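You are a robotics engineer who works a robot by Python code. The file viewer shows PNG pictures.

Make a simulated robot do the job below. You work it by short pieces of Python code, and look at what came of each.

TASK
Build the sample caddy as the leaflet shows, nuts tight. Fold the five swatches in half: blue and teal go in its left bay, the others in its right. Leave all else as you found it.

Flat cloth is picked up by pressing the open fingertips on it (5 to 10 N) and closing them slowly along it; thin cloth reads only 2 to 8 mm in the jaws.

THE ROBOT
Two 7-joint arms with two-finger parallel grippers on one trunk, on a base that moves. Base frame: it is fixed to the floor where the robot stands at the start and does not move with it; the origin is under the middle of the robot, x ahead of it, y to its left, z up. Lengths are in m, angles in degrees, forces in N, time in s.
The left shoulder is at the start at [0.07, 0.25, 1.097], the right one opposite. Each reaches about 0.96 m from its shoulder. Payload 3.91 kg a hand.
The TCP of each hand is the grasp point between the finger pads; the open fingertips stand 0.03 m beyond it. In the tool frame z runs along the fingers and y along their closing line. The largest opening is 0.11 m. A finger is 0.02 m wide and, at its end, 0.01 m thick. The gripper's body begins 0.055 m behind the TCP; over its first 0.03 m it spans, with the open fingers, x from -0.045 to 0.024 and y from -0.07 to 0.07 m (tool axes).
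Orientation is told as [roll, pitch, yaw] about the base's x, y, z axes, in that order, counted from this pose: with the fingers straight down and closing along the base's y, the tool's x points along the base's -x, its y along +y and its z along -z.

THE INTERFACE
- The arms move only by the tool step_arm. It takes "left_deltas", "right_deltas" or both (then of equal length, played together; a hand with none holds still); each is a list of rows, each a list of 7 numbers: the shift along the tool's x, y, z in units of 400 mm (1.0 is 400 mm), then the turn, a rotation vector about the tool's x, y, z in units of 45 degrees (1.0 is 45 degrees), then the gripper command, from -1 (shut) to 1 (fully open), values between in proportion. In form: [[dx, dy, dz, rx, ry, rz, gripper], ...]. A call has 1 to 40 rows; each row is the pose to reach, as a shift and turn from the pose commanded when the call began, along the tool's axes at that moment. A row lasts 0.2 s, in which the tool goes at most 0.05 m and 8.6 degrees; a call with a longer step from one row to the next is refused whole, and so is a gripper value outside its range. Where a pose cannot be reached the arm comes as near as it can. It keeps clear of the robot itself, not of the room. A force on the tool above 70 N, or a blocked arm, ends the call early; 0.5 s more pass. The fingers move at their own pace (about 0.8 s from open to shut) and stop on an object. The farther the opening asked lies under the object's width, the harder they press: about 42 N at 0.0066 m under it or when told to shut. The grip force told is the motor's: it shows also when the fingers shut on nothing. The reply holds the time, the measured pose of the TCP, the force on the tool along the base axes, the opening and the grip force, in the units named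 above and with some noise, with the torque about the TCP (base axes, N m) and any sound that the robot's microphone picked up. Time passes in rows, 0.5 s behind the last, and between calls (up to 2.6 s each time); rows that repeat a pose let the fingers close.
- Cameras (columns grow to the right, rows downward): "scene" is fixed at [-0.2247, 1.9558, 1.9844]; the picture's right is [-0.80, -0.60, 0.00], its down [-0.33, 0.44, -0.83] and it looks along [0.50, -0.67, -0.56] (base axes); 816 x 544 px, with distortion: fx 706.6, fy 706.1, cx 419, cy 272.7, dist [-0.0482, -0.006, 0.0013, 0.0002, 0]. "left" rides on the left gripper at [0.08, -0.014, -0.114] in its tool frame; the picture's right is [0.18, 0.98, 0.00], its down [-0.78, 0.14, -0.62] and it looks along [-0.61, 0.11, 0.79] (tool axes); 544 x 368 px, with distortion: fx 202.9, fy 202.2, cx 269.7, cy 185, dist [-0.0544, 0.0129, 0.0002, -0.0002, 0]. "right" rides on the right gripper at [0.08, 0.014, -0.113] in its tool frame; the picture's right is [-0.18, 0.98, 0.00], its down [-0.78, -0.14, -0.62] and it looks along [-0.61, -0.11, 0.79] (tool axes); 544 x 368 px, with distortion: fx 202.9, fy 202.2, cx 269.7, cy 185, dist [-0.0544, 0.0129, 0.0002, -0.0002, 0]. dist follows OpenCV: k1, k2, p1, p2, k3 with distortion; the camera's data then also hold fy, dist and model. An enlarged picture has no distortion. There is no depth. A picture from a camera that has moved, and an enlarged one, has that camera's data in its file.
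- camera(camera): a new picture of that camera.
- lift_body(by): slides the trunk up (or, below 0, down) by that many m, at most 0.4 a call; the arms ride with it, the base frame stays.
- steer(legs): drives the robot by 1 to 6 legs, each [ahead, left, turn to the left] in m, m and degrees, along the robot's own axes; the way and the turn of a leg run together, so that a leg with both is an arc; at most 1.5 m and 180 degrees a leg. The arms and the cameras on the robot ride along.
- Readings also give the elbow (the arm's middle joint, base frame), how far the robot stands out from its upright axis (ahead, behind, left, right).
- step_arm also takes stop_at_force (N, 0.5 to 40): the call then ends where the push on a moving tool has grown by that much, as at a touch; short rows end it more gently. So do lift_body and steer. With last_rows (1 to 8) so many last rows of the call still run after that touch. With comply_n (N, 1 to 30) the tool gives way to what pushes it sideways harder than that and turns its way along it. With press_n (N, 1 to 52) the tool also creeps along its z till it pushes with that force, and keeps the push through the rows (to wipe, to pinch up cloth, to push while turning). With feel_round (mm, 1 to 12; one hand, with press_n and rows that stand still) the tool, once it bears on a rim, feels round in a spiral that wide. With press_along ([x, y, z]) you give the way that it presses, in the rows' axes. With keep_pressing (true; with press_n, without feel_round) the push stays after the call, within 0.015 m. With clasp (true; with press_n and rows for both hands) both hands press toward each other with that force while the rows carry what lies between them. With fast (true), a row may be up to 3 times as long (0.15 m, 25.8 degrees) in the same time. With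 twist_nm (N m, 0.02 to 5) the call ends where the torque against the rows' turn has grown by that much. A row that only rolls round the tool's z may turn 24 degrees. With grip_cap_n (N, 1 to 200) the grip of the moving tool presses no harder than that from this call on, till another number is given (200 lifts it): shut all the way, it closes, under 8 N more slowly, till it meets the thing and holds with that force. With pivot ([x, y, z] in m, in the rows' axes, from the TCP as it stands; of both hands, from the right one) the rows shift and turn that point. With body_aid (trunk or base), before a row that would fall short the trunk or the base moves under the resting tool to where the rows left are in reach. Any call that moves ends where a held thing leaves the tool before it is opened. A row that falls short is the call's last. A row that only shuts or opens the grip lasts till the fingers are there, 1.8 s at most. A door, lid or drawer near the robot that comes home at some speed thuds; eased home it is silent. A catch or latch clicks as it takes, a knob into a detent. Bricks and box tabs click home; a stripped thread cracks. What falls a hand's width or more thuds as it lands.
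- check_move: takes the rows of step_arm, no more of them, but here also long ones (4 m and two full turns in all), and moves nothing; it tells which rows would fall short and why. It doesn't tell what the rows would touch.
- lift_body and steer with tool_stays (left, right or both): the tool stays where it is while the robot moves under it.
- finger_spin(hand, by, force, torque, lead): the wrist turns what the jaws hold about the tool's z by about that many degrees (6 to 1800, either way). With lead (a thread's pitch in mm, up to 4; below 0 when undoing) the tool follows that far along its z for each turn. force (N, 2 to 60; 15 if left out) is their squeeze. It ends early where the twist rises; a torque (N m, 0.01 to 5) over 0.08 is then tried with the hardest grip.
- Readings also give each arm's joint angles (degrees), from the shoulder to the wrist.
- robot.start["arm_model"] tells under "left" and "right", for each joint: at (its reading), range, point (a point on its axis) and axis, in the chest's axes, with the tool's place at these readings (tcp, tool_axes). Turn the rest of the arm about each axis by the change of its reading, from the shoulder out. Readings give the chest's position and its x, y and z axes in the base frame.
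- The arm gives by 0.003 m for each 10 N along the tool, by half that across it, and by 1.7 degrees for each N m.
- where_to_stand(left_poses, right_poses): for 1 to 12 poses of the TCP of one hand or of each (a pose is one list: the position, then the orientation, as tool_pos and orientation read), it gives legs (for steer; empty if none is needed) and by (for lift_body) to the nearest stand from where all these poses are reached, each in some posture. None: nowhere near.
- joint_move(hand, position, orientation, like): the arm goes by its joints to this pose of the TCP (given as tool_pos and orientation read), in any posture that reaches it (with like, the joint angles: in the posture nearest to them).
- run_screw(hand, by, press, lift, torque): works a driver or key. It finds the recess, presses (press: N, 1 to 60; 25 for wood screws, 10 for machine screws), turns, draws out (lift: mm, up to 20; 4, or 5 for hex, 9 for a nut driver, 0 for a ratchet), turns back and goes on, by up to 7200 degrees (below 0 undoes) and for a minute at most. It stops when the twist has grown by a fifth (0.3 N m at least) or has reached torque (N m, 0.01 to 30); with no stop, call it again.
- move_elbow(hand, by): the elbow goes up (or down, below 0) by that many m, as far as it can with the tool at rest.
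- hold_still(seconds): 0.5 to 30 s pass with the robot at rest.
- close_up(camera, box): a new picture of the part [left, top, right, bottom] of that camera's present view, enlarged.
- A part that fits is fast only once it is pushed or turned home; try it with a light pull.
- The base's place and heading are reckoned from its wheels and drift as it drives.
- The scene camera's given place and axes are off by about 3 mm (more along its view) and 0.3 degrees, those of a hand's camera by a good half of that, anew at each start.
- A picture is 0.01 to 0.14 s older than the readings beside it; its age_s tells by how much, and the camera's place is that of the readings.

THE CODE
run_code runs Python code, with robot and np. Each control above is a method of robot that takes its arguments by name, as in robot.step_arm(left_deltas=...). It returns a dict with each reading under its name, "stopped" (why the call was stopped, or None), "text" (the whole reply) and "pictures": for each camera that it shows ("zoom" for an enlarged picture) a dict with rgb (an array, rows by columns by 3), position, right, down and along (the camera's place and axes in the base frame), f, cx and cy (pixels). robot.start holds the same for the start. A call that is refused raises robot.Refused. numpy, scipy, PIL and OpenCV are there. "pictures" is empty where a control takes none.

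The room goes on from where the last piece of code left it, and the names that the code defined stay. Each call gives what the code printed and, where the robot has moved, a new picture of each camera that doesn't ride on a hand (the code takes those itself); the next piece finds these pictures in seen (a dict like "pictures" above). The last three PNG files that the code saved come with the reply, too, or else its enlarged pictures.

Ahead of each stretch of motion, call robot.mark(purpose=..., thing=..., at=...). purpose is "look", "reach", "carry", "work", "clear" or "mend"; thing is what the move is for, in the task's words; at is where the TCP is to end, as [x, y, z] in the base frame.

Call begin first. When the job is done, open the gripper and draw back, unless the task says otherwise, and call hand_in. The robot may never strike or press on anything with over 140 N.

Request:
begin()

```text
The code runs in /workdir/runs/start0.
time_s: 0.0
left_tool_pos: [0.2582, 0.5016, 0.9858]
left_orientation: [-0.7, -0.4, 0.0]
left_contact_force: [0.0, 0.0, 0.0]
left_moment: [0.0, 0.0, 0.0]
left_finger_gap: 0.11
left_grip_force: 0.2
left_joint angles: [58.5, 129.3, -56.6, 138.7, 109.0, -79.0, 13.5]
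left_elbow: [-0.1292, 0.5701, 1.2328]
right_tool_pos: [0.5765, -0.0595, 0.9875]
right_orientation: [0.0, -0.2, 0.5]
right_contact_force: [0.0, 0.0, 0.0]
right_moment: [0.0, 0.0, 0.0]
right_finger_gap: 0.11
right_grip_force: 0.0
right_joint angles: [95.7, 26.3, -83.9, 100.5, -84.7, 97.1, -105.8]
right_elbow: [0.4352, -0.4098, 1.136]
trunk travel left (down, up): [-0.532, 0.408]
robot x, y, heading: [-0.0042, -0.002, -0.1]
stands out: [0.63, 0.29, 0.65, 0.48]
chest position: [0.0243, 0.0015, 1.0999]
chest axes: [[0.9998, -0.0001, -0.022], [0.0, 1.0, -0.0012], [0.022, 0.0012, 0.9998]]
at 0 s; pictures: scene
```

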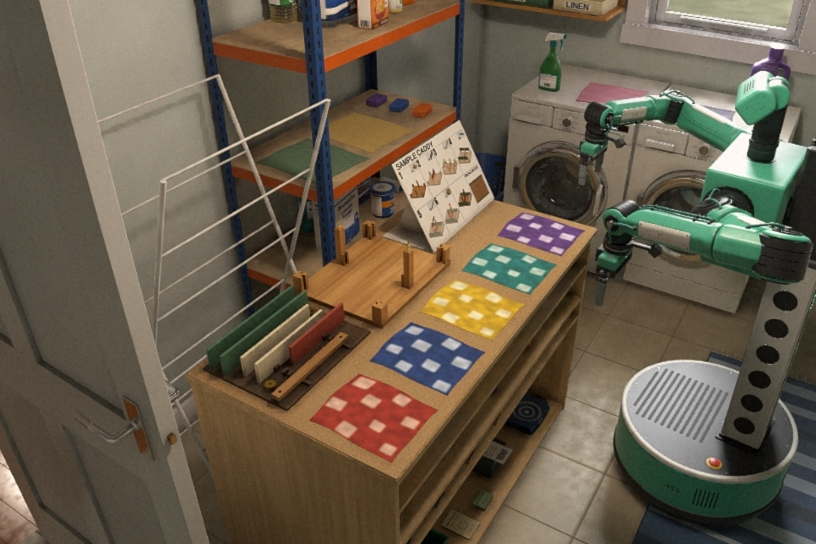

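```python
from PIL import Image
import cv2
print(robot.start.keys())
def save(p,name,s=1):
    im=Image.fromarray(np.asarray(p['rgb']).astype(np.uint8))
    if s!=1: im=im.resize((int(im.width*s),int(im.height*s)),Image.LANCZOS)
    im.save(name)
r=robot.close_up(camera='scene',box=[380,110,510,260]); z=r['pictures']['zoom']; print(z['rgb'].shape, {k:v for k,v in z.items() if k!='rgb'}); save(z,'a.png')
r=robot.close_up(camera='scene',box=[195,275,385,420]); z=r['pictures']['zoom']; save(z,'b.png')
r=robot.close_up(camera='scene',box=[280,205,470,335]); z=r['pictures']['zoom']; save(z,'c.png')
print(robot.start['arm_model'])
```

```text
dict_keys(['stopped', 'text', 'time_s', 'left_tool_pos', 'left_orientation', 'left_contact_force', 'left_moment', 'left_finger_gap', 'left_grip_force', 'left_joint angles', 'left_elbow', 'right_tool_pos', 'right_orientation', 'right_contact_force', 'right_moment', 'right_finger_gap', 'right_grip_force', 'right_joint angles', 'right_elbow', 'trunk travel left (down, up)', 'robot x, y, heading', 'stands out', 'chest position', 'chest axes', 'pictures', 'arm_model'])
(542, 816, 3) {'position': array([-0.2247,  1.9558,  1.9844]), 'right': array([-0.8001, -0.5999,  0.    ]), 'down': array([-0.3332,  0.4444, -0.8316]), 'along': array([ 0.4989, -0.6653, -0.5554]), 'f': 2539.1, 'cx': 314.1, 'cy': 587.4, 'age_s': 0.063}
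{'left': {'at': [58.48, 129.3, -56.57, 138.69, 108.98, -78.97, 13.53], 'range': [[-66.0, 170.0], [-23.0, 147.0], [-147.0, 147.0], [2.0, 144.0], [-164.0, 164.0], [-115.0, 115.0], [-172.0, 172.0]], 'point': [[0.0459, 0.1731, -0.0012], [0.0459, 0.2487, -0.0011], [-0.0198, 0.3415, 0.0373], [-0.1563, 0.5686, 0.1299], [-0.037, 0.5593, 0.1198], [0.2052, 0.5008, 0.0844], [0.2079, 0.5003, 0.0294]], 'axis': [[0.0, -1.0, -0.0012], [0.5039, -0.001, 0.8638], [0.5471, -0.7734, -0.3201], [-0.0523, 0.3501, -0.9353], [-0.9624, 0.2322, 0.1407], [-0.2349, -0.972, -0.0028], [-0.0505, 0.0093, 0.9987]], 'slides': [False, False, False, False, False, False, False], 'tcp': [0.2148, 0.4991, -0.1054], 'tool_axes': [[-0.9987, 0.0009, -0.0506], [0.0013, 1.0, -0.0092], [0.0505, -0.0093, -0.9987]]}, 'right': {'at': [95.72, 26.32, -83.89, 100.51, -84.73, 97.1, -105.77], 'range': [[-66.0, 170.0], [-23.0, 147.0], [-147.0, 147.0], [2.0, 144.0], [-164.0, 164.0], [-115.0, 115.0], [-172.0, 172.0]], 'point': [[0.0459, -0.1757, -0.0016], [0.0459, -0.2513, -0.0017], [0.1526, -0.3046, 0.0113], [0.4102, -0.4109, 0.0449], [0.4595, -0.3031, 0.0639], [0.5237, -0.0623, 0.0986], [0.5263, -0.0622, 0.0437]], 'axis': [[0.0, -1.0, -0.0012], [0.1216, 0.0012, -0.9926], [0.8897, -0.4435, 0.1085], [-0.1678, -0.0967, 0.9811], [0.2553, 0.957, 0.1379], [-0.9636, 0.2635, -0.0451], [0.0474, 0.0022, -0.9989]], 'slides': [False, False, False, False, False, False, False], 'tcp': [0.5327, -0.0619, -0.0912], 'tool_axes': [[-0.9988, -0.0085, -0.0474], [-0.0086, 1.0, 0.0018], [0.0474, 0.0022, -0.9989]]}}
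at 0 s; pictures: a.png, b.png, c.png
```

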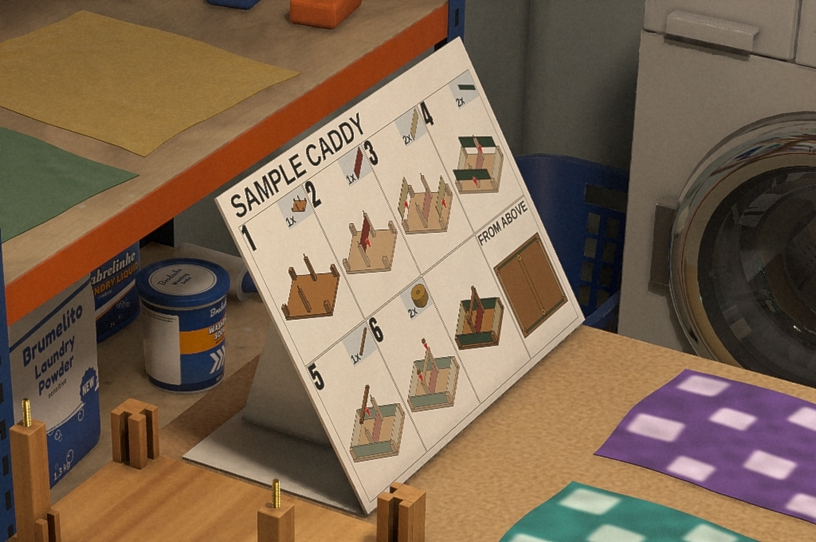

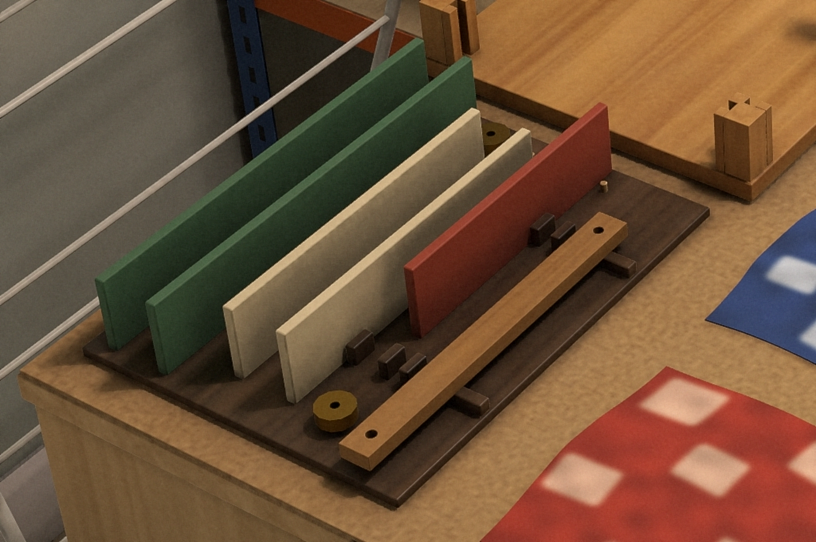

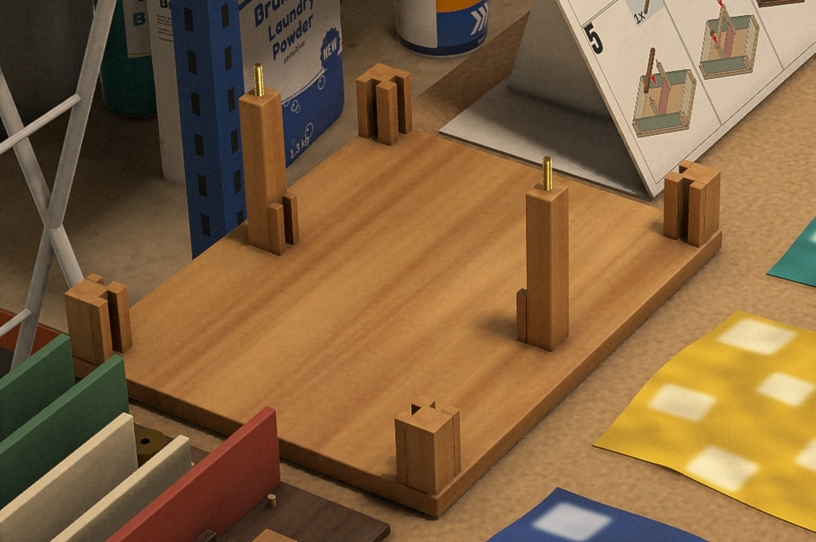

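```python
r=robot.close_up(camera='scene',box=[385,115,500,255]); z=r['pictures']['zoom']; 
rs=[]
for b in ([390,140,460,215],[420,120,500,195],[410,180,480,255],[440,165,500,225]):
    r=robot.close_up(camera='scene',box=b); rs.append(r['pictures']['zoom'])
    print(rs[-1]['rgb'].shape,rs[-1]['f'])
Image.fromarray(np.vstack([np.hstack([rs[0]['rgb'],rs[1]['rgb']]),np.hstack([rs[2]['rgb'],rs[3]['rgb']])])).save('a.png')
for h,n in (('left','b.png'),('right','c.png')):
    p=robot.camera(camera=h)['pictures'][h]; save(p,n,2); print({k:v for k,v in p.items() if k!='rgb'})
```

```text
(542, 816, 3) 5078.2
(542, 816, 3) 5066.8
(542, 816, 3) 5089.6
(542, 816, 3) 6356.6
{'position': array([0.1776, 0.4881, 1.0995]), 'right': array([-0.1769,  0.9842, -0.0114]), 'down': array([0.7722, 0.1459, 0.6184]), 'along': array([ 0.6102,  0.1006, -0.7859]), 'f': 202.9, 'cx': 269.7, 'cy': 185.0, 'fy': 202.2, 'dist': array([-0.0544,  0.0129,  0.0002, -0.0002,  0.    ]), 'model': 'radial', 'age_s': 0.035}
{'position': array([ 0.496 , -0.0455,  1.1026]), 'right': array([0.1702, 0.9854, 0.0014]), 'down': array([ 0.7752, -0.1348,  0.6171]), 'along': array([ 0.6083, -0.1039, -0.7868]), 'f': 202.9, 'cx': 269.7, 'cy': 185.0, 'fy': 202.2, 'dist': array([-0.0544,  0.0129,  0.0002, -0.0002,  0.    ]), 'model': 'radial', 'age_s': 0.018}
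at 0 s; pictures: a.png, b.png, c.png
```

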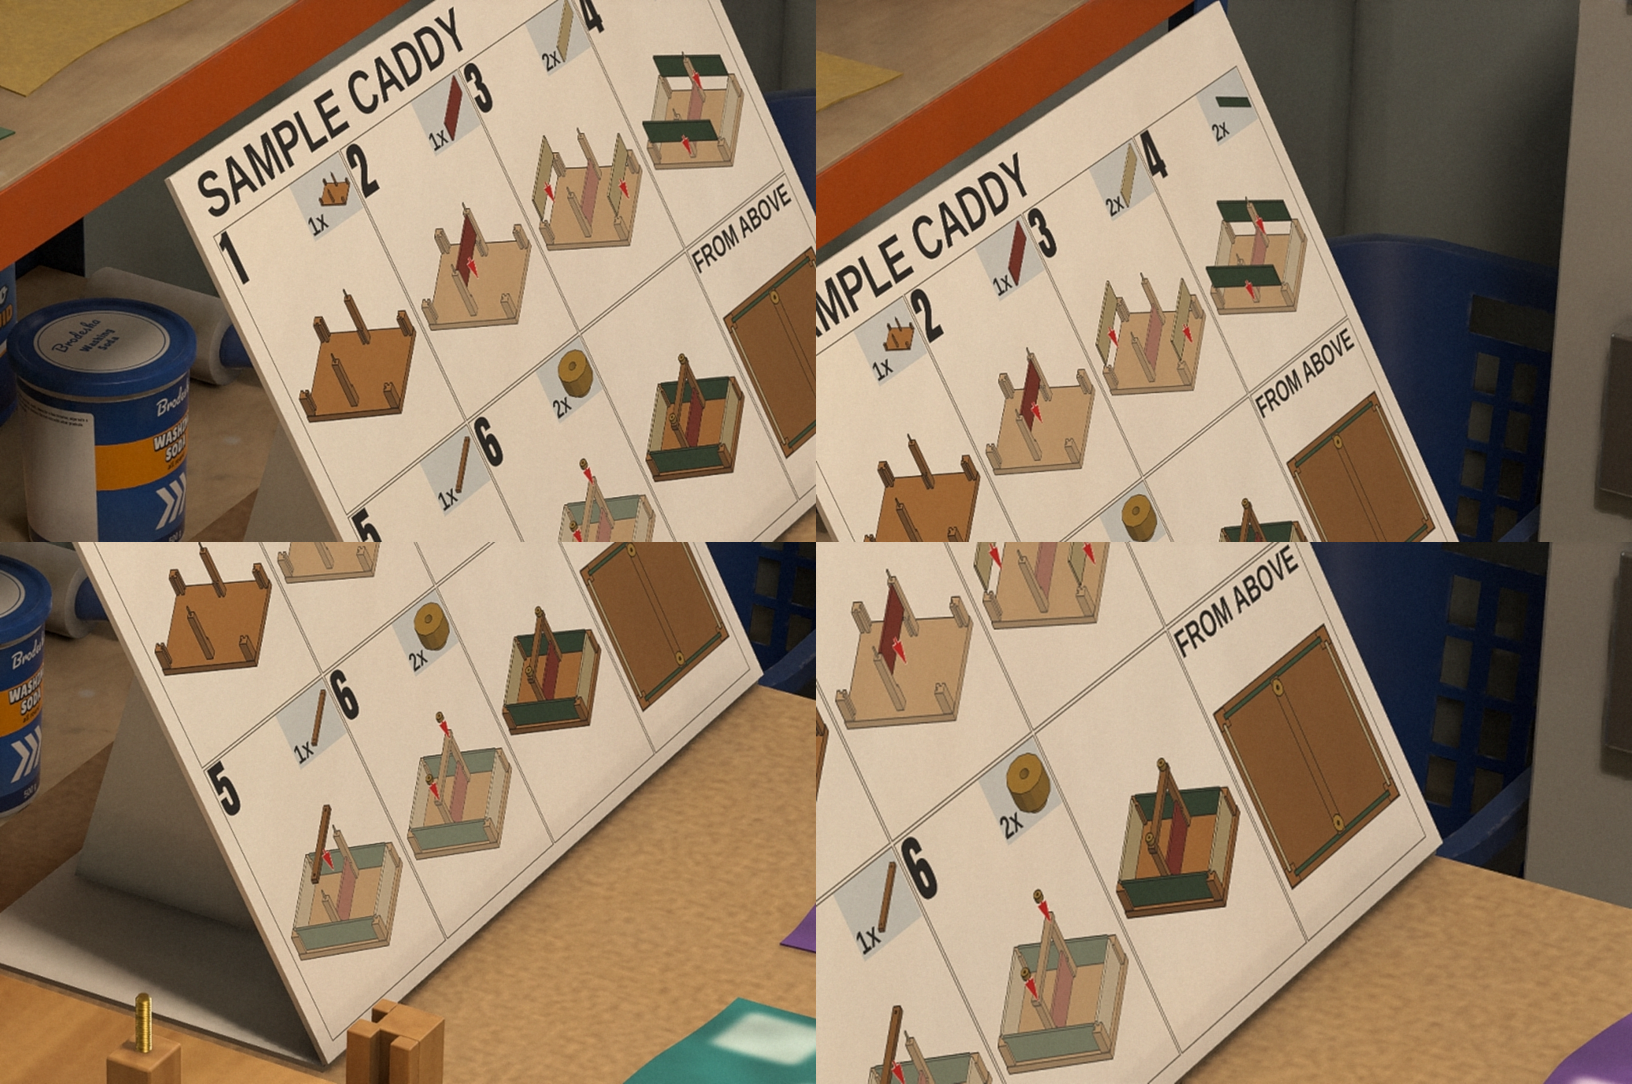

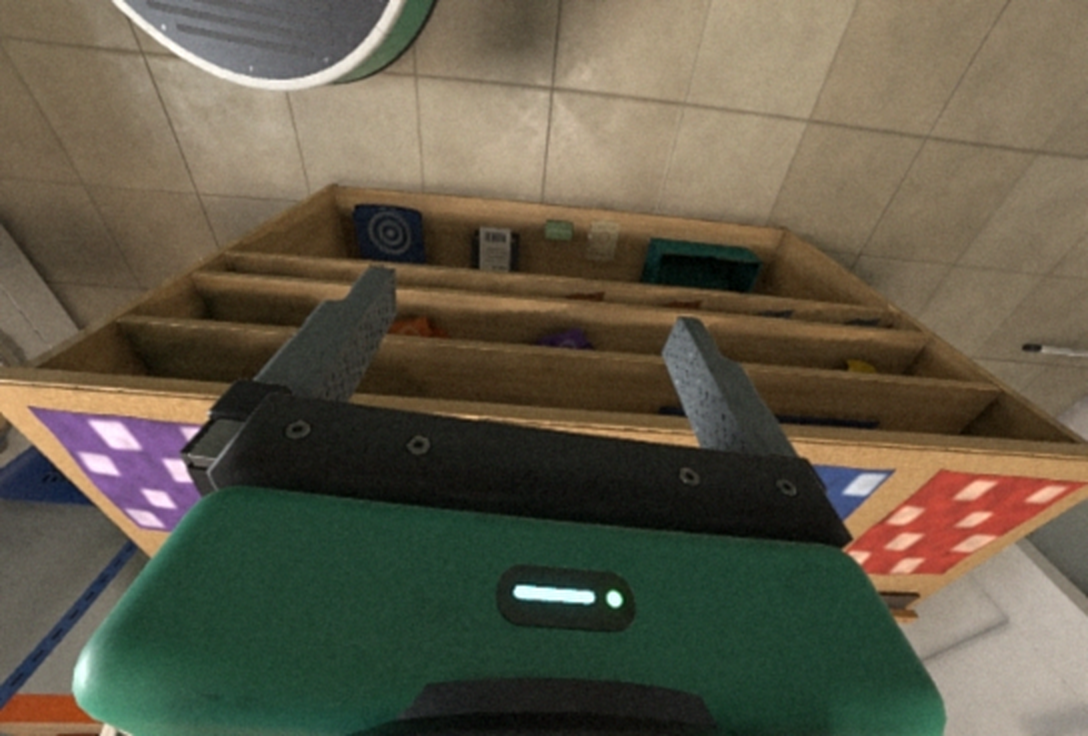

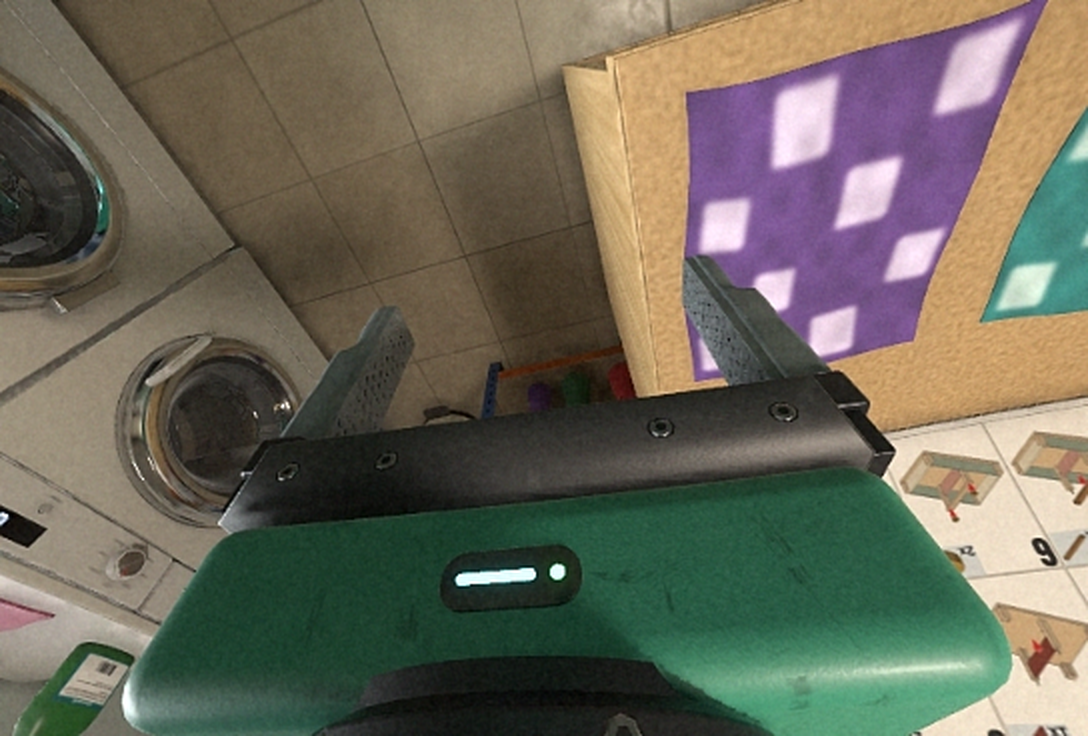

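```python
from scipy.spatial.transform import Rotation as Rot
from PIL import ImageDraw
def Kof(p):
    return np.array([[p['f'],0,p['cx']],[0,p.get('fy',p['f']),p['cy']],[0,0,1.]])
def Dof(p): return np.array(p.get('dist',np.zeros(5)),float)
def Rof(p): return np.array([p['right'],p['down'],p['along']],float)
def ray(p,uv):
    n=cv2.undistortPointsIter(np.array([[uv]],float),Kof(p),Dof(p),None,None,(3,50,1e-10))[0,0]
    d=Rof(p).T@np.array([n[0],n[1],1.]); return np.array(p['position'],float),d/np.linalg.norm(d)
def onz(p,uv,z):
    o,d=ray(p,uv); return o+d*(z-o[2])/d[2]
def proj(p,X):
    X=np.atleast_2d(np.array(X,float)); c=(X-np.array(p['position']))@Rof(p).T
    uv,_=cv2.projectPoints(c,np.zeros(3),np.zeros(3),Kof(p),Dof(p)); return uv[:,0,:]
def tri(obs):
    A=np.zeros((3,3));b=np.zeros(3);rr=[]
    for p,uv in obs:
        o,d=ray(p,uv);M=np.eye(3)-np.outer(d,d);A+=M;b+=M@o;rr.append((o,M))
    X=np.linalg.solve(A,b); return X,[round(float(np.linalg.norm(M@(X-o))),4) for o,M in rr]
def zoom(cam,box): return robot.close_up(camera=cam,box=list(box))['pictures']['zoom']
def cam(c): return robot.camera(camera=c)['pictures'][c]
def grid(p,name,s=1,step=50,pts=None):
    im=Image.fromarray(np.asarray(p['rgb']).astype(np.uint8))
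    if s!=1: im=im.resize((int(im.width*s),int(im.height*s)),Image.BICUBIC)
    d=ImageDraw.Draw(im)
    H,W=p['rgb'].shape[:2]
    if step:
      for u in range(0,W,step):
        d.line([(u*s,0),(u*s,8)],fill=(255,255,0)); d.text((u*s+2,8),str(u),fill=(255,255,0))
      for v in range(0,H,step):
        d.line([(0,v*s),(8,v*s)],fill=(255,255,0)); d.text((10,v*s-4),str(v),fill=(255,255,0))
    if pts is not None:
        for u,v in proj(p,pts):
            u=(u+.5)*s-.5;v=(v+.5)*s-.5
            d.line([(u-4,v),(u+4,v)],fill=(0,255,255)); d.line([(u,v-4),(u,v+4)],fill=(0,255,255))
    im.save(name)
np.set_printoptions(precision=4,suppress=True,linewidth=150)
S0=cam('scene'); R0=cam('right'); L0=cam('left')
zs=zoom('scene',[450,195,610,300]); grid(zs,'a.png')
zr=zoom('right',[270,0,544,200]); grid(zr,'b.png')
zs2=zoom('scene',[290,270,530,490]); grid(zs2,'c.png')
print(S0.keys(), zr['rgb'].shape)
```

```text
dict_keys(['position', 'right', 'down', 'along', 'f', 'cx', 'cy', 'fy', 'dist', 'model', 'age_s', 'rgb']) (371, 544, 3)
at 0 s; pictures: a.png, b.png, c.png
```

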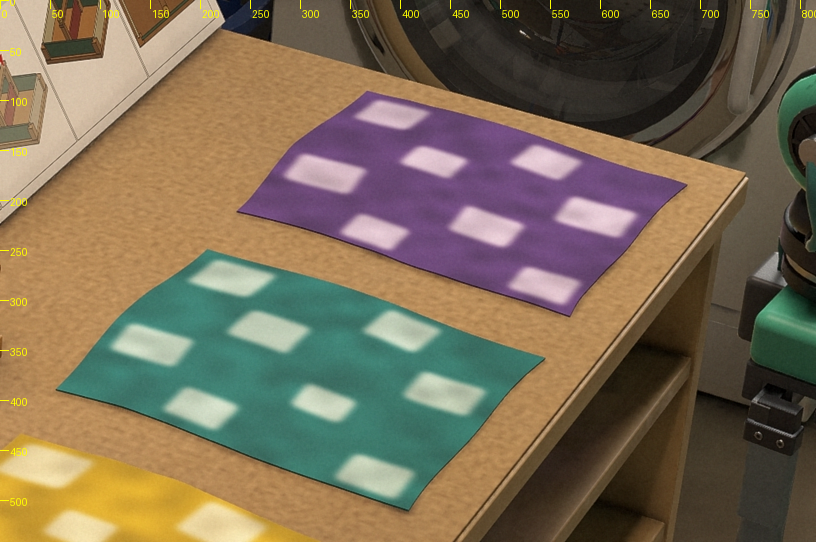

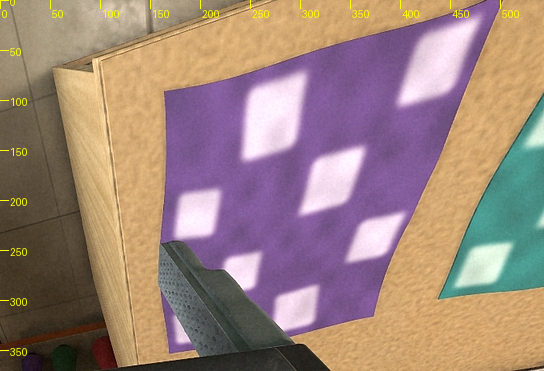

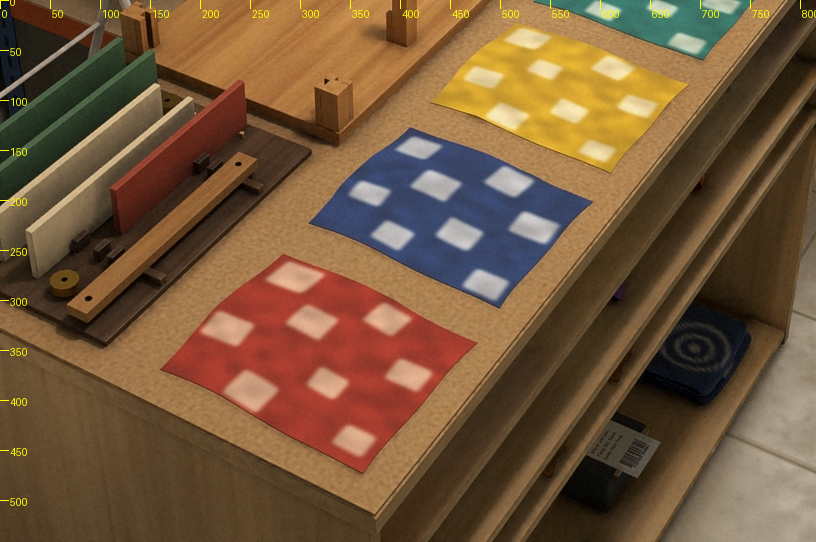

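```python
print(tri([(zs,(687,185)),(zr,(164,91))]))
print(tri([(zs,(367,91)),(zr,(169,352))]))
print(tri([(zs,(237,211)),(zr,(374,316))]))
print(tri([(zs,(207,250)),(zr,(438,298))]))
print(tri([(zs,(745,173)),(zr,(101,61))]))
zt=0.82
```

```text
(array([0.5295, 0.0386, 0.821 ]), [0.0058, 0.0058])
(array([0.7574, 0.0556, 0.8192]), [0.0051, 0.0051])
(array([0.7425, 0.2455, 0.8218]), [0.0048, 0.0048])
(array([0.7322, 0.2967, 0.8213]), [0.0054, 0.0054])
(array([ 0.5073, -0.0006,  0.8201]), [0.0059, 0.0059])
at 0 s; pictures: none, as the robot has not moved
```

```python
for n,p,pts in (('purple',zs,[(687,185),(367,91),(237,211),(570,316)]),('teal',zs,[(545,358),(207,250),(56,389),(408,511)]),
  ('yellow',zs2,[(688,84),(517,25),(431,102),(610,172)]),('blue',zs2,[(593,202),(410,128),(309,223),(499,308)]),('red',zs2,[(477,343),(283,254),(161,370),(363,473)])):
    P=np.array([onz(p,u,zt) for u in pts]); print(n,P[:,:2].round(3).tolist(), np.linalg.norm(P-np.roll(P,1,0),axis=1))
print('table',onz(zs,(745,173),zt),onz(zs2,(375,515),zt),onz(S0,(188,374),zt))
zb=zoom('scene',[285,215,460,332]); grid(zb,'a.png',2)
zk=zoom('scene',[195,280,380,415]); grid(zk,'b.png',2)
```

```text
purple [[0.536, 0.037], [0.763, 0.051], [0.75, 0.238], [0.523, 0.223]] [0.187  0.2276 0.1874 0.2274]
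teal [[0.514, 0.274], [0.74, 0.29], [0.728, 0.477], [0.501, 0.461]] [0.187  0.2272 0.187  0.227 ]
yellow [[0.492, 0.512], [0.715, 0.531], [0.705, 0.714], [0.479, 0.699]] [0.1876 0.2234 0.184  0.2263]
blue [[0.467, 0.752], [0.695, 0.766], [0.682, 0.953], [0.455, 0.939]] [0.1874 0.2281 0.1878 0.2266]
red [[0.445, 0.99], [0.672, 1.005], [0.658, 1.192], [0.433, 1.176]] [0.1867 0.2275 0.1881 0.2258]
table [0.5131 0.0003 0.82  ] [0.3962 1.2052 0.82  ] [1.0065 1.2594 0.82  ]
at 0 s; pictures: a.png, b.png
```

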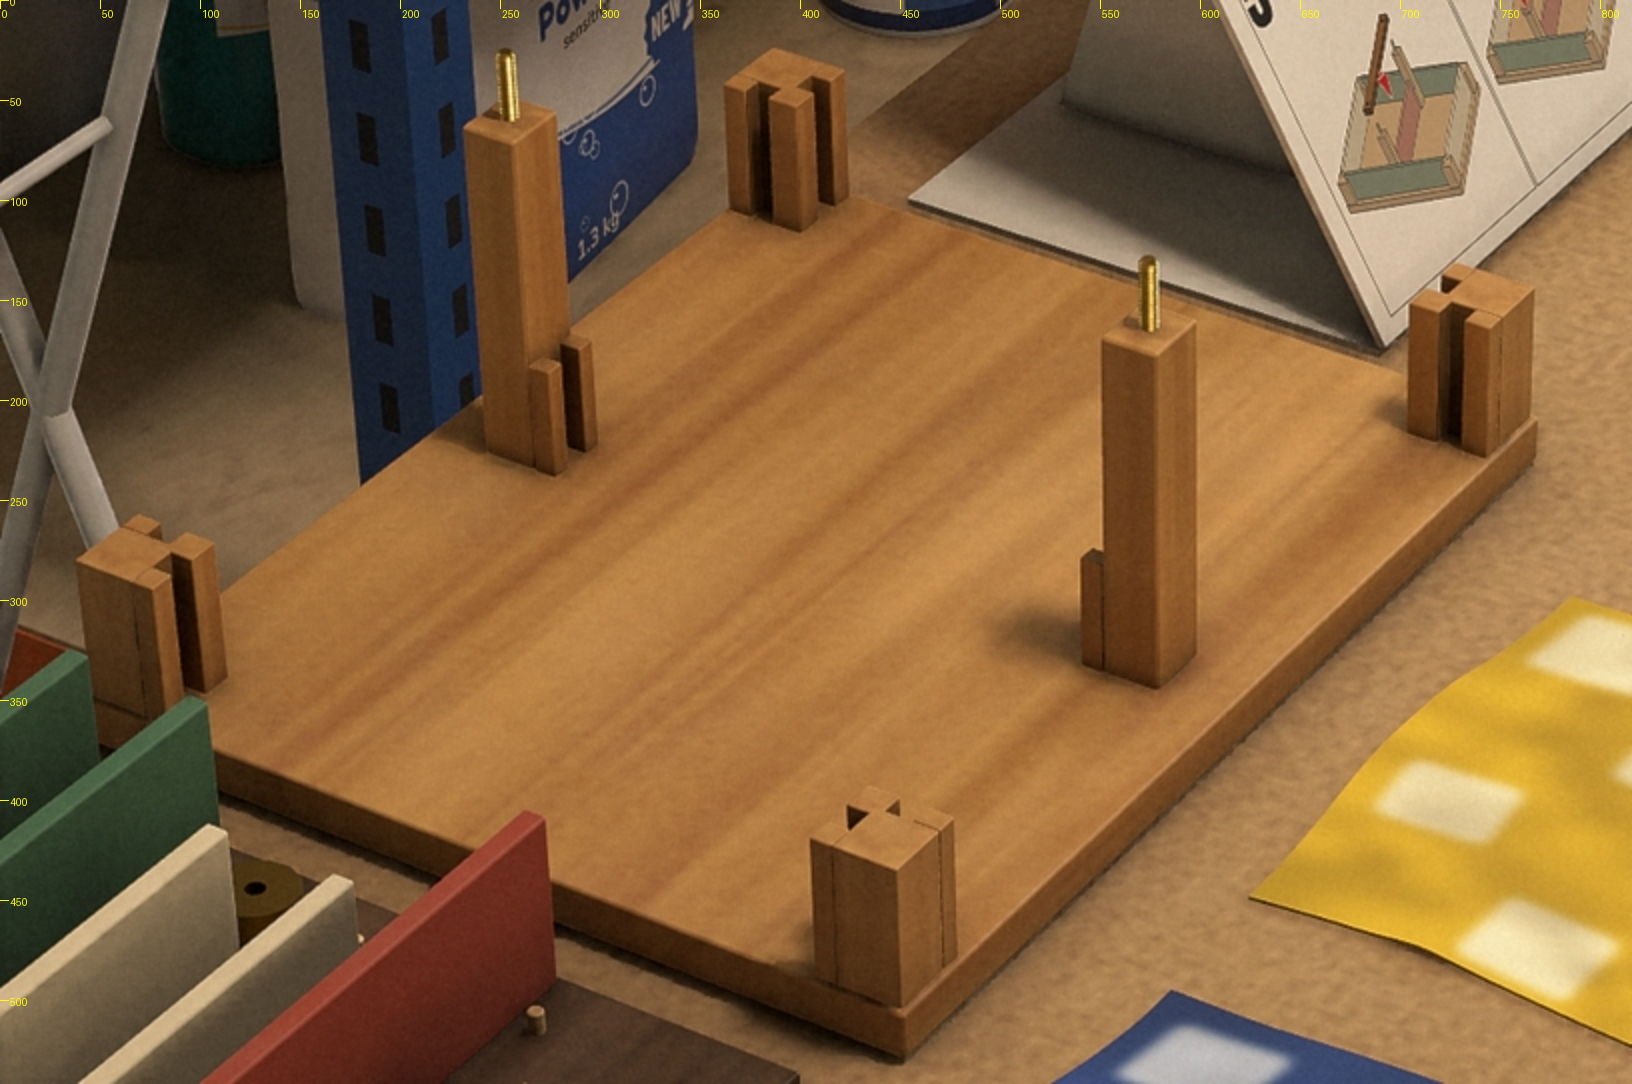

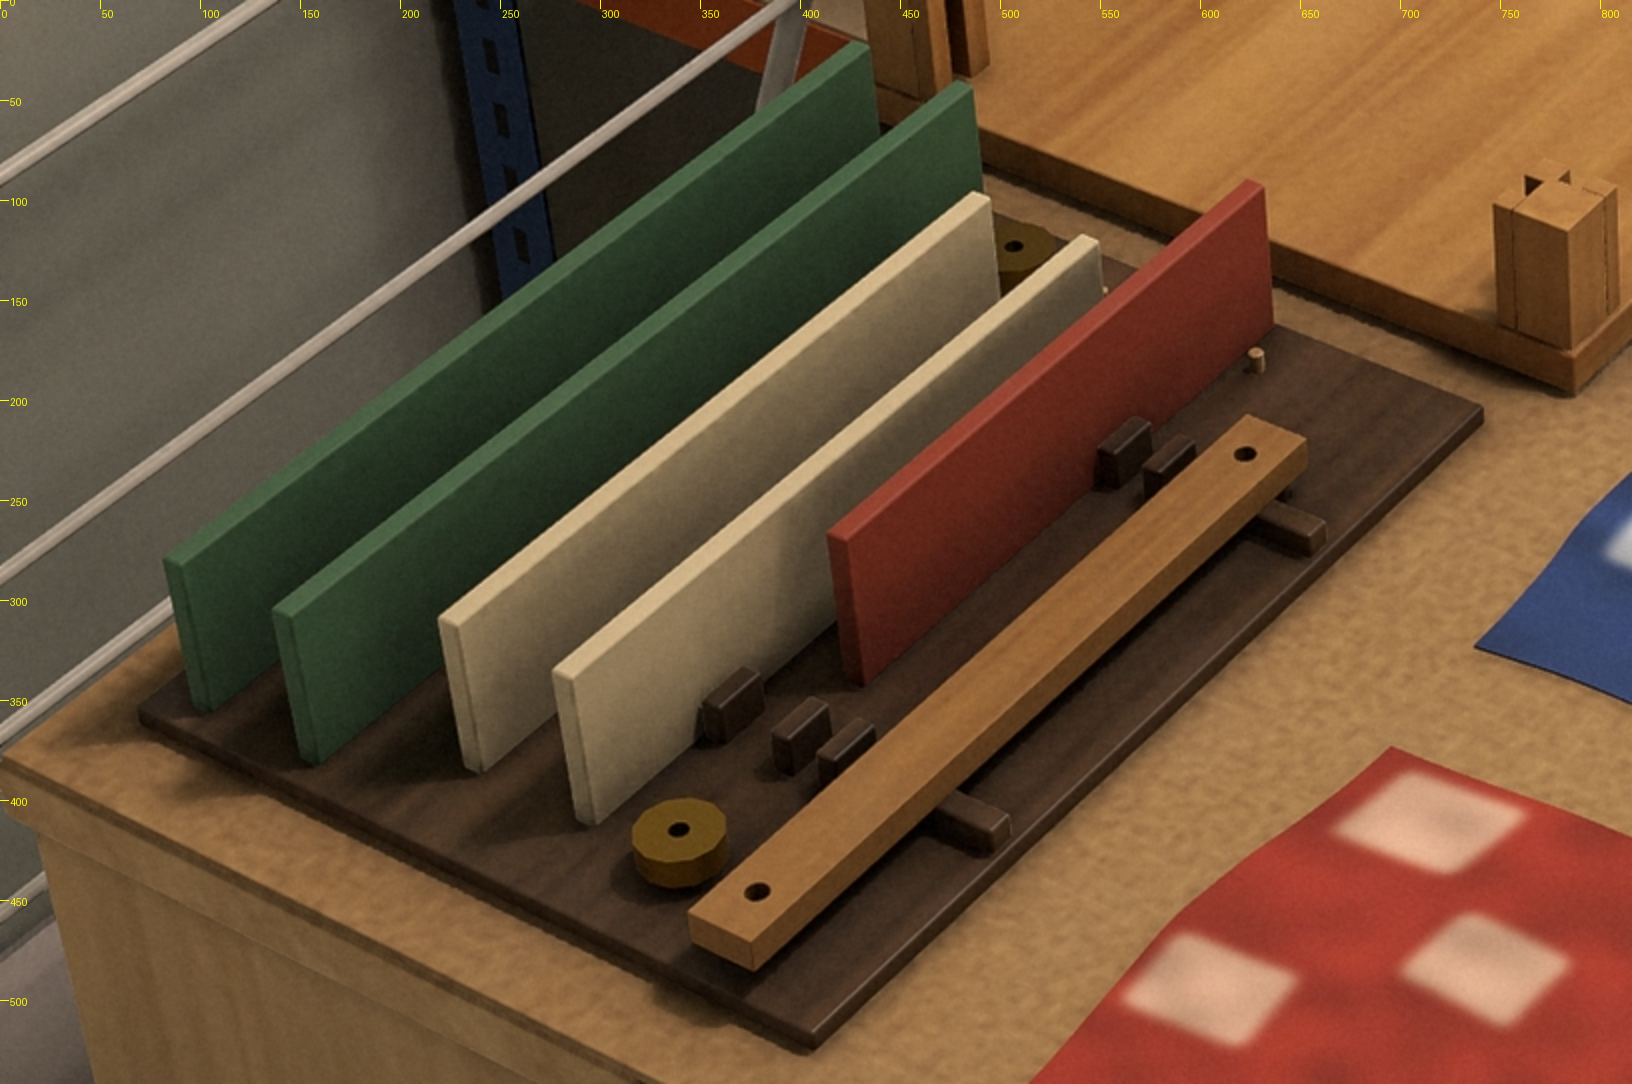

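```python
def h2(uv): return ((uv[0]+.5)/2-.5,(uv[1]+.5)/2-.5)
def above(p,uv,P):
    o,d=ray(p,uv); t=np.dot(np.array(P[:2])-o[:2],d[:2])/np.dot(d[:2],d[:2]); return o+t*d
B=lambda u,v,z: onz(zb,h2((u,v)),z)
c=B(906,1062,zt); print('base corner bottom',c); t=above(zb,h2((906,1016)),c); print('top',t)
zf=t[2]
print('near right corner',B(1537,463,zt),B(1537,420,zf))
p=B(900,1008,zf); print('post NL outer',p,above(zb,h2((897,868)),p))
zp=above(zb,h2((897,868)),p)[2]
for n,pts in (('NL',[(897,868),(810,840),(955,818),(833,846),(940,831),(847,806),(872,787),(899,800)]),('NR',[(1534,288),(1486,322),(1463,313),(1409,298),(1440,276),(1462,264),(1440,308)]),
   ('FL',[(77,560),(153,587),(170,573),(214,541),(160,522),(139,515)]),('FR',[(775,47),(724,81),(845,70),(795,100),(770,94),(813,88),(748,90),(830,80)])):
    print(n,np.array([B(u,v,zp)[:2] for u,v in pts]).round(4).tolist())
p=B(1159,689,zf); print('near tall',p,above(zb,h2((1156,357)),p)); ztall=above(zb,h2((1156,357)),p)[2]
print([B(u,v,ztall) for u,v in ((1156,357),(1101,339),(1196,320),(1150,330))]); s=B(1150,330,ztall); print('stud top',above(zb,h2((1148,257)),s))
print([B(u,v,ztall) for u,v in ((512,141),(464,124),(557,111),(510,120))])
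print('far guide',[B(u,v,zf) for u,v in ((553,476),(567,467),(584,452),(598,444),(535,468))], above(zb,h2((546,372)),B(553,476,zf)))
K=lambda u,v,z: onz(zk,h2((u,v)),z)
c=K(813,1052,zt); t=above(zk,h2((813,1035)),c); print('rack',c,t,K(1483,422,zt),K(140,722,zt)); zr_=t[2]
for n,b,tp,others in (('g1',(207,712),(181,564),[(163,558),(868,46),(852,40)]),('g2',(317,765),(292,613),[(272,608),(973,86),(957,80)]),('c1',(481,772),(458,626),[(438,619),(990,197),(974,191)]),('c2',(595,825),(573,677),[(552,670),(1099,241),(1082,234)]),('red',(863,686),(847,540),[(827,533),(1264,186),(1247,179)])):
    pb=K(*b,zr_); pt=above(zk,h2(tp),pb); o=[K(*q,pt[2]) for q in others]
    print(n,pb,pt,o,'len',np.linalg.norm(o[1]-pt),'th',np.linalg.norm(o[0]-pt), 'ang',np.degrees(np.arctan2(*(pt-o[1])[[1,0]])))
for z in (0.845,0.85):
  print('handle',[K(*q,z) for q in ((757,891),(1245,454),(688,911),(752,941),(1306,439),(1247,414))])
  print('nuts',K(679,829,z),K(1014,246,z),K(632,836,z),K(727,824,z))
```

```text
base corner bottom [0.7366 0.8371 0.82  ]
top [0.7362 0.8368 0.8367]
near right corner [0.7712 0.4701 0.82  ] [0.7715 0.4703 0.8367]
post NL outer [0.7399 0.8349 0.8367] [0.7394 0.8345 0.8864]
NL [[0.7394, 0.8345], [0.7676, 0.8391], [0.7414, 0.8062], [0.7605, 0.8373], [0.7408, 0.8136], [0.7696, 0.8202], [0.7698, 0.8088], [0.7596, 0.8091]]
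NR [[0.7738, 0.4708], [0.7743, 0.497], [0.7833, 0.497], [0.8024, 0.4999], [0.8023, 0.4829], [0.8009, 0.4726], [0.7909, 0.4989]]
FL [[1.0357, 0.8627], [1.0071, 0.8593], [1.0083, 0.8509], [1.01, 0.8305], [1.0304, 0.8329], [1.0383, 0.8339]]
FR [[1.0706, 0.4972], [1.0693, 0.5253], [1.0413, 0.495], [1.0418, 0.5208], [1.0511, 0.5227], [1.0421, 0.5109], [1.0588, 0.5251], [1.041, 0.5033]]
near tall [0.7772 0.6648 0.8367] [0.7772 0.6648 0.9566]
[array([0.7772, 0.6648, 0.9566]), array([0.7964, 0.6666, 0.9566]), array([0.7803, 0.6412, 0.9566]), array([0.7878, 0.6539, 0.9566])]
stud top [0.7881 0.6541 0.982 ]
[array([1.0149, 0.685 , 0.9566]), array([1.034 , 0.6862, 0.9566]), array([1.0162, 0.6626, 0.9566]), array([1.0242, 0.6757, 0.9566])]
far guide [array([1.0053, 0.6872, 0.8367]), array([1.0052, 0.6805, 0.8367]), array([1.0068, 0.6706, 0.8367]), array([1.0063, 0.6643, 0.8367]), array([1.0131, 0.6871, 0.8367])] [1.0052 0.6871 0.8761]
rack [0.7199 1.2029 0.82  ] [0.7195 1.2023 0.8266] [0.7525 0.8659 0.82  ] [0.9885 1.2274 0.82  ]
g1 [0.9688 1.2162 0.8266] [0.9679 1.2148 0.8851] [array([0.9745, 1.2162, 0.8851]), array([0.9988, 0.8958, 0.8851]), array([1.0058, 0.8965, 0.8851])] len 0.3204964649916709 th 0.006743710641103325 ang 95.52774339363714
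g2 [0.9229 1.2119 0.8266] [0.922  1.2105 0.8864] [array([0.9286, 1.2125, 0.8864]), array([0.9519, 0.8926, 0.8864]), array([0.9587, 0.8933, 0.8864])] len 0.3193057056943361 th 0.006884378610110979 ang 95.37279857983816
c1 [0.8807 1.1841 0.8266] [0.8801 1.1833 0.8842] [array([0.8873, 1.1847, 0.8842]), array([0.905 , 0.9328, 0.8842]), array([0.9115, 0.9336, 0.8842])] len 0.25169071249079145 th 0.007348535722196445 ang 95.67463312538469
c2 [0.8354 1.1795 0.8266] [0.8349 1.1788 0.8848] [array([0.8422, 1.1804, 0.8848]), array([0.859 , 0.9295, 0.8848]), array([0.866 , 0.93  , 0.8848])] len 0.25046535364786127 th 0.007458359849097898 ang 95.50862638905339
red [0.8162 1.0868 0.8266] [0.8156 1.0861 0.8848] [array([0.8228, 1.0874, 0.8848]), array([0.8363, 0.8747, 0.8848]), array([0.8435, 0.8751, 0.8848])] len 0.21242021852110318 th 0.007359715535075673 ang 95.60323938085357
handle [array([0.7598, 1.1828, 0.845 ]), array([0.782 , 0.9476, 0.845 ]), array([0.7697, 1.2006, 0.845 ]), array([0.7459, 1.1982, 0.845 ]), array([0.7715, 0.9301, 0.845 ]), array([0.7953, 0.932 , 0.845 ])]
nuts [0.7975 1.1782 0.845 ] [0.9192 0.9116 0.845 ] [0.8063 1.1886 0.845 ] [0.7877 1.1682 0.845 ]
handle [array([0.7555, 1.1862, 0.85  ]), array([0.7776, 0.952 , 0.85  ]), array([0.7654, 1.204 , 0.85  ]), array([0.7416, 1.2015, 0.85  ]), array([0.7671, 0.9346, 0.85  ]), array([0.7909, 0.9364, 0.85  ])]
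nuts [0.793  1.1816 0.85  ] [0.9142 0.9162 0.85  ] [0.8018 1.1919 0.85  ] [0.7833 1.1716 0.85  ]
at 0 s; pictures: none, as the robot has not moved
```

```python
z1=zoom('scene',[250,295,386,386]); grid(z1,'a.png',2)
z2=zoom('scene',[540,215,676,315]); grid(z2,'b.png',1.5,pts=[robot.start['left_tool_pos']])
z3=zoom('scene',[530,95,666,200]); grid(z3,'c.png',1.5,pts=[robot.start['right_tool_pos']])
for n,q in (('blk c2',(720,745)),('blkA',(790,775)),('blkB',(828,790)),('blkA2',(1114,490)),('blkB2',(1155,505)),('peg',(1257,372))): print(n,K(*q,zr_))
```

```text
blk c2 [0.8316 1.1322 0.8266]
blkA [0.8047 1.1289 0.8266]
blkB [0.7907 1.1267 0.8266]
blkA2 [0.8197 0.9704 0.8266]
blkB2 [0.8039 0.9681 0.8266]
peg [0.8242 0.8968 0.8266]
at 0 s; pictures: a.png, b.png, c.png
```

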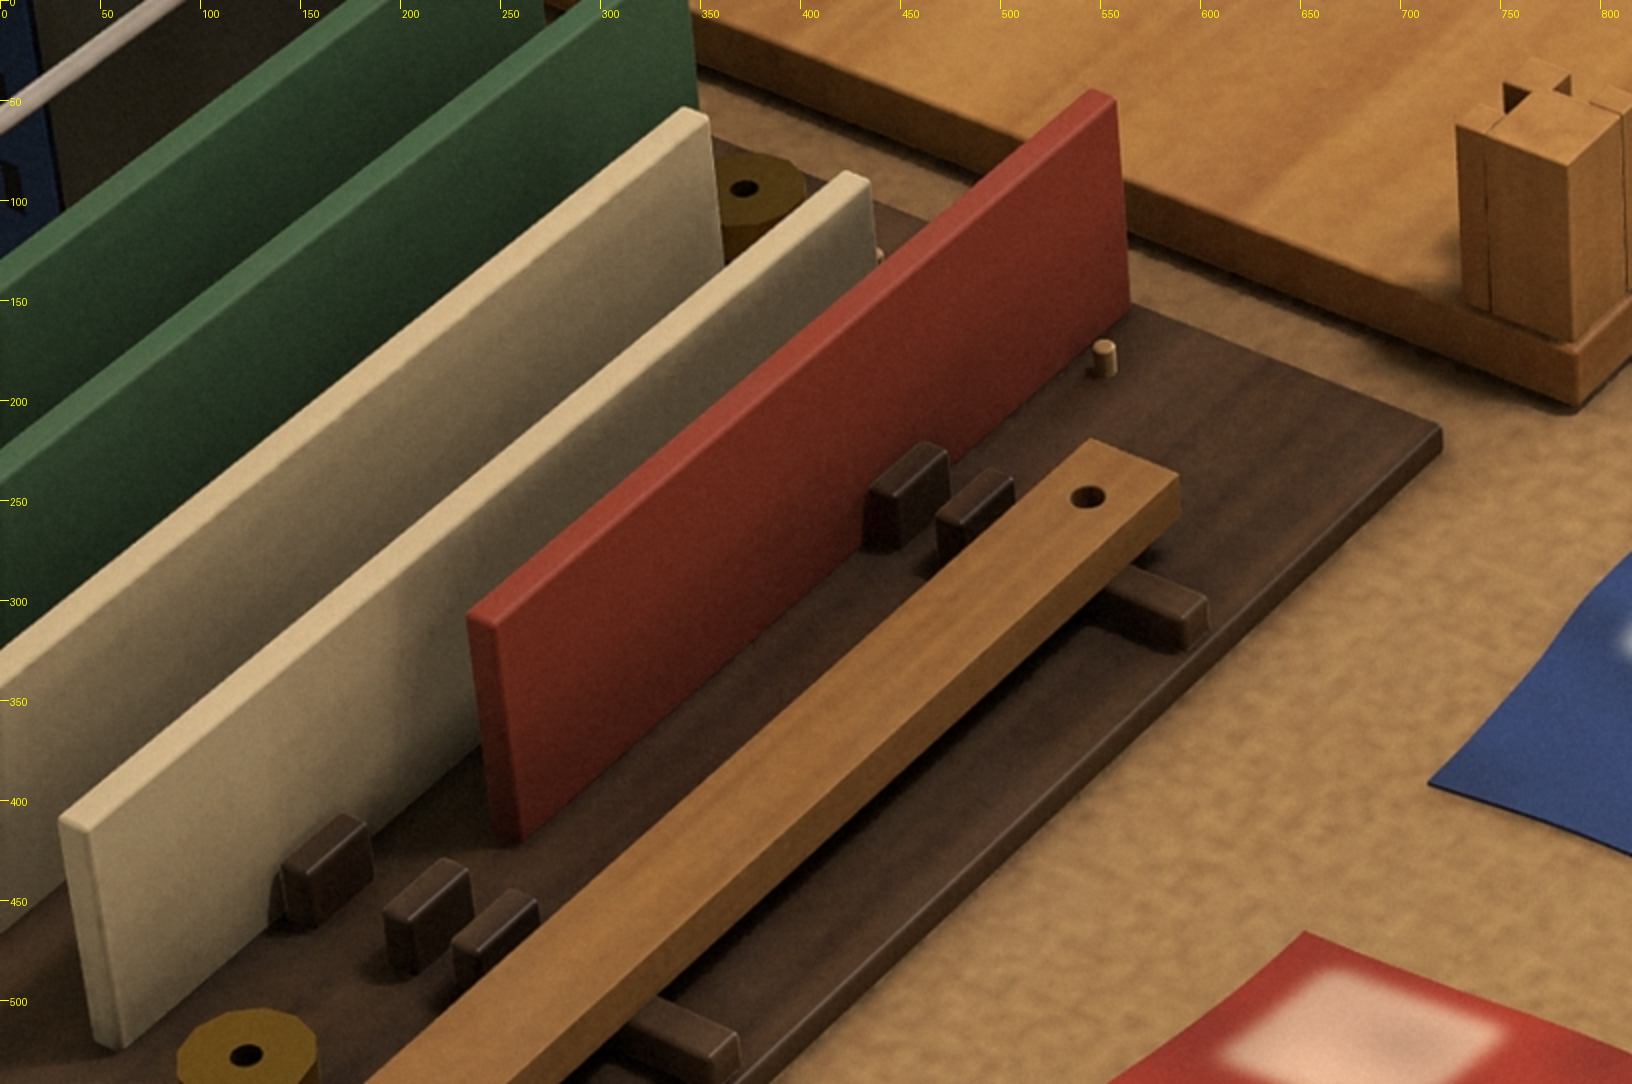

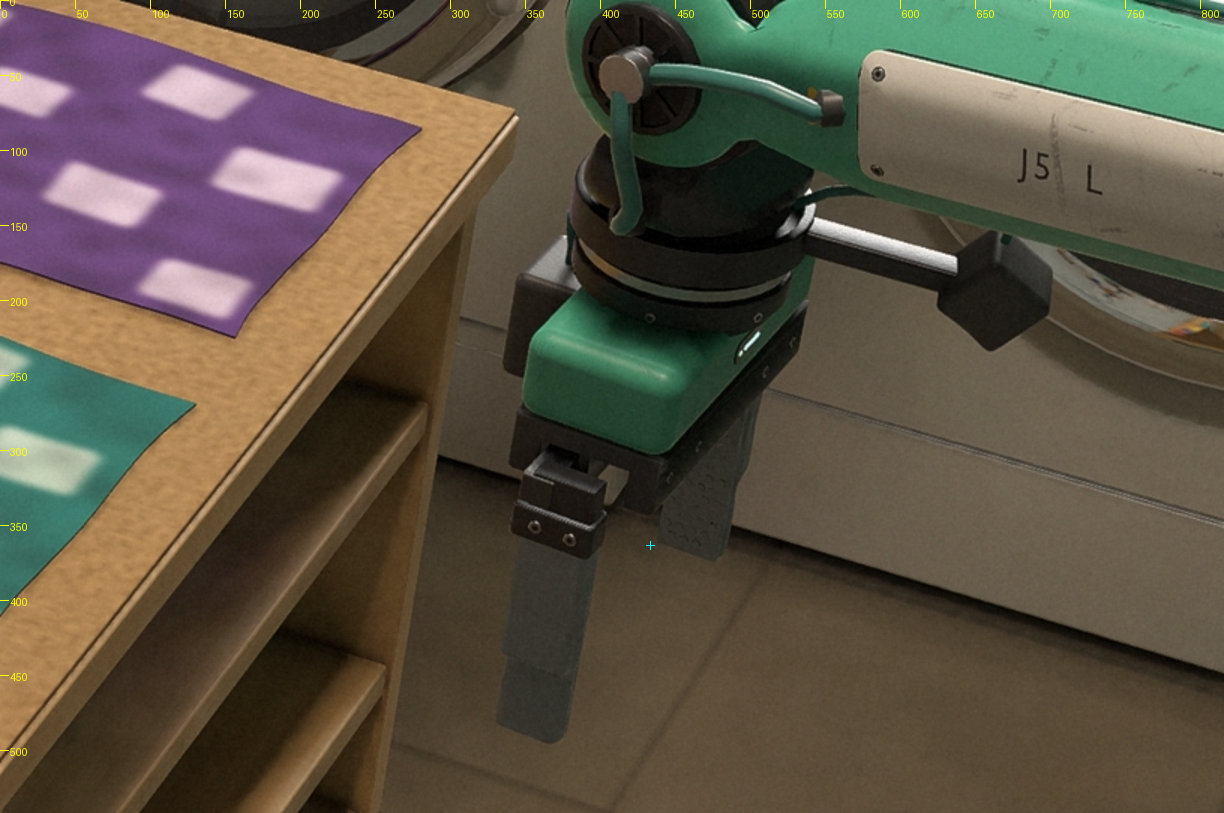

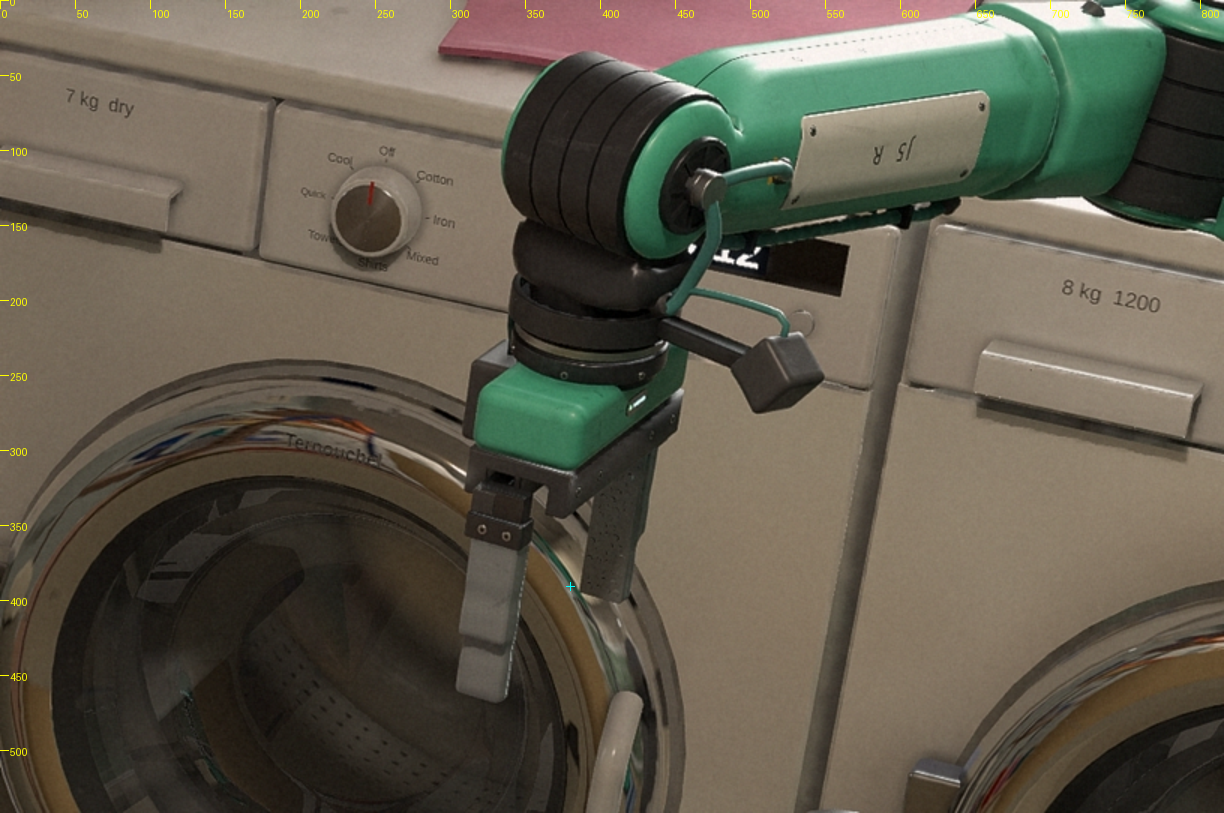

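```python
R_DOWN=np.diag([-1.,1,-1])
def Rt(o): return Rot.from_euler('xyz',o,degrees=True).as_matrix()@R_DOWN
def Ot(R): return Rot.from_matrix(R@R_DOWN.T).as_euler('xyz',degrees=True)
st=robot.start
def pose(h,r=None):
    r=r or st; return np.array(r[h+'_tool_pos'],float),Rt(r[h+'_orientation'])
for h,nm in (('left','a.png'),('right','b.png')):
    p,R=pose(h)
    pts=[p+R@np.array([x,y,z]) for x in (-.01,.01) for y in (-.065,-.055,.055,.065) for z in (.03,)]+[p+R@np.array([.01,y,z]) for y in (-.055,.055) for z in (.02,.01,0,-.01,-.02)]
    z=zoom(h,[120,110,410,240]); grid(z,nm,3,pts=pts)
    print(h,R.T@(z['position']-p),(R.T@Rof(L0 if h=='left' else R0).T).T)
print(robot.where_to_stand(left_poses=[[0.985,1.056,0.89,0,0,95.5],[1.04,0.68,0.90,0,0,95.5],[0.92,0.49,0.90,0,0,5.5],[0.83,0.98,0.89,0,0,95.5]]))
```

```text
left [ 0.0798 -0.0149 -0.1141] [[ 0.177   0.9843 -0.0019]
 [-0.7765  0.1384 -0.6147]
 [-0.6047  0.1102  0.7889]]
right [ 0.08    0.0147 -0.1154] [[-0.1788  0.9839 -0.0008]
 [-0.7761 -0.1416 -0.6144]
 [-0.6046 -0.1092  0.7889]]
{'stopped': None, 'text': 'legs: [[0.075, 0.675, 0.0], [0.0, 0.0, -60.0]]\nby: 0.0', 'legs': [[0.075, 0.675, 0.0], [0.0, 0.0, -60.0]], 'by': 0.0, 'pictures': {}}
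at 0 s; pictures: scene, a.png, b.png
```

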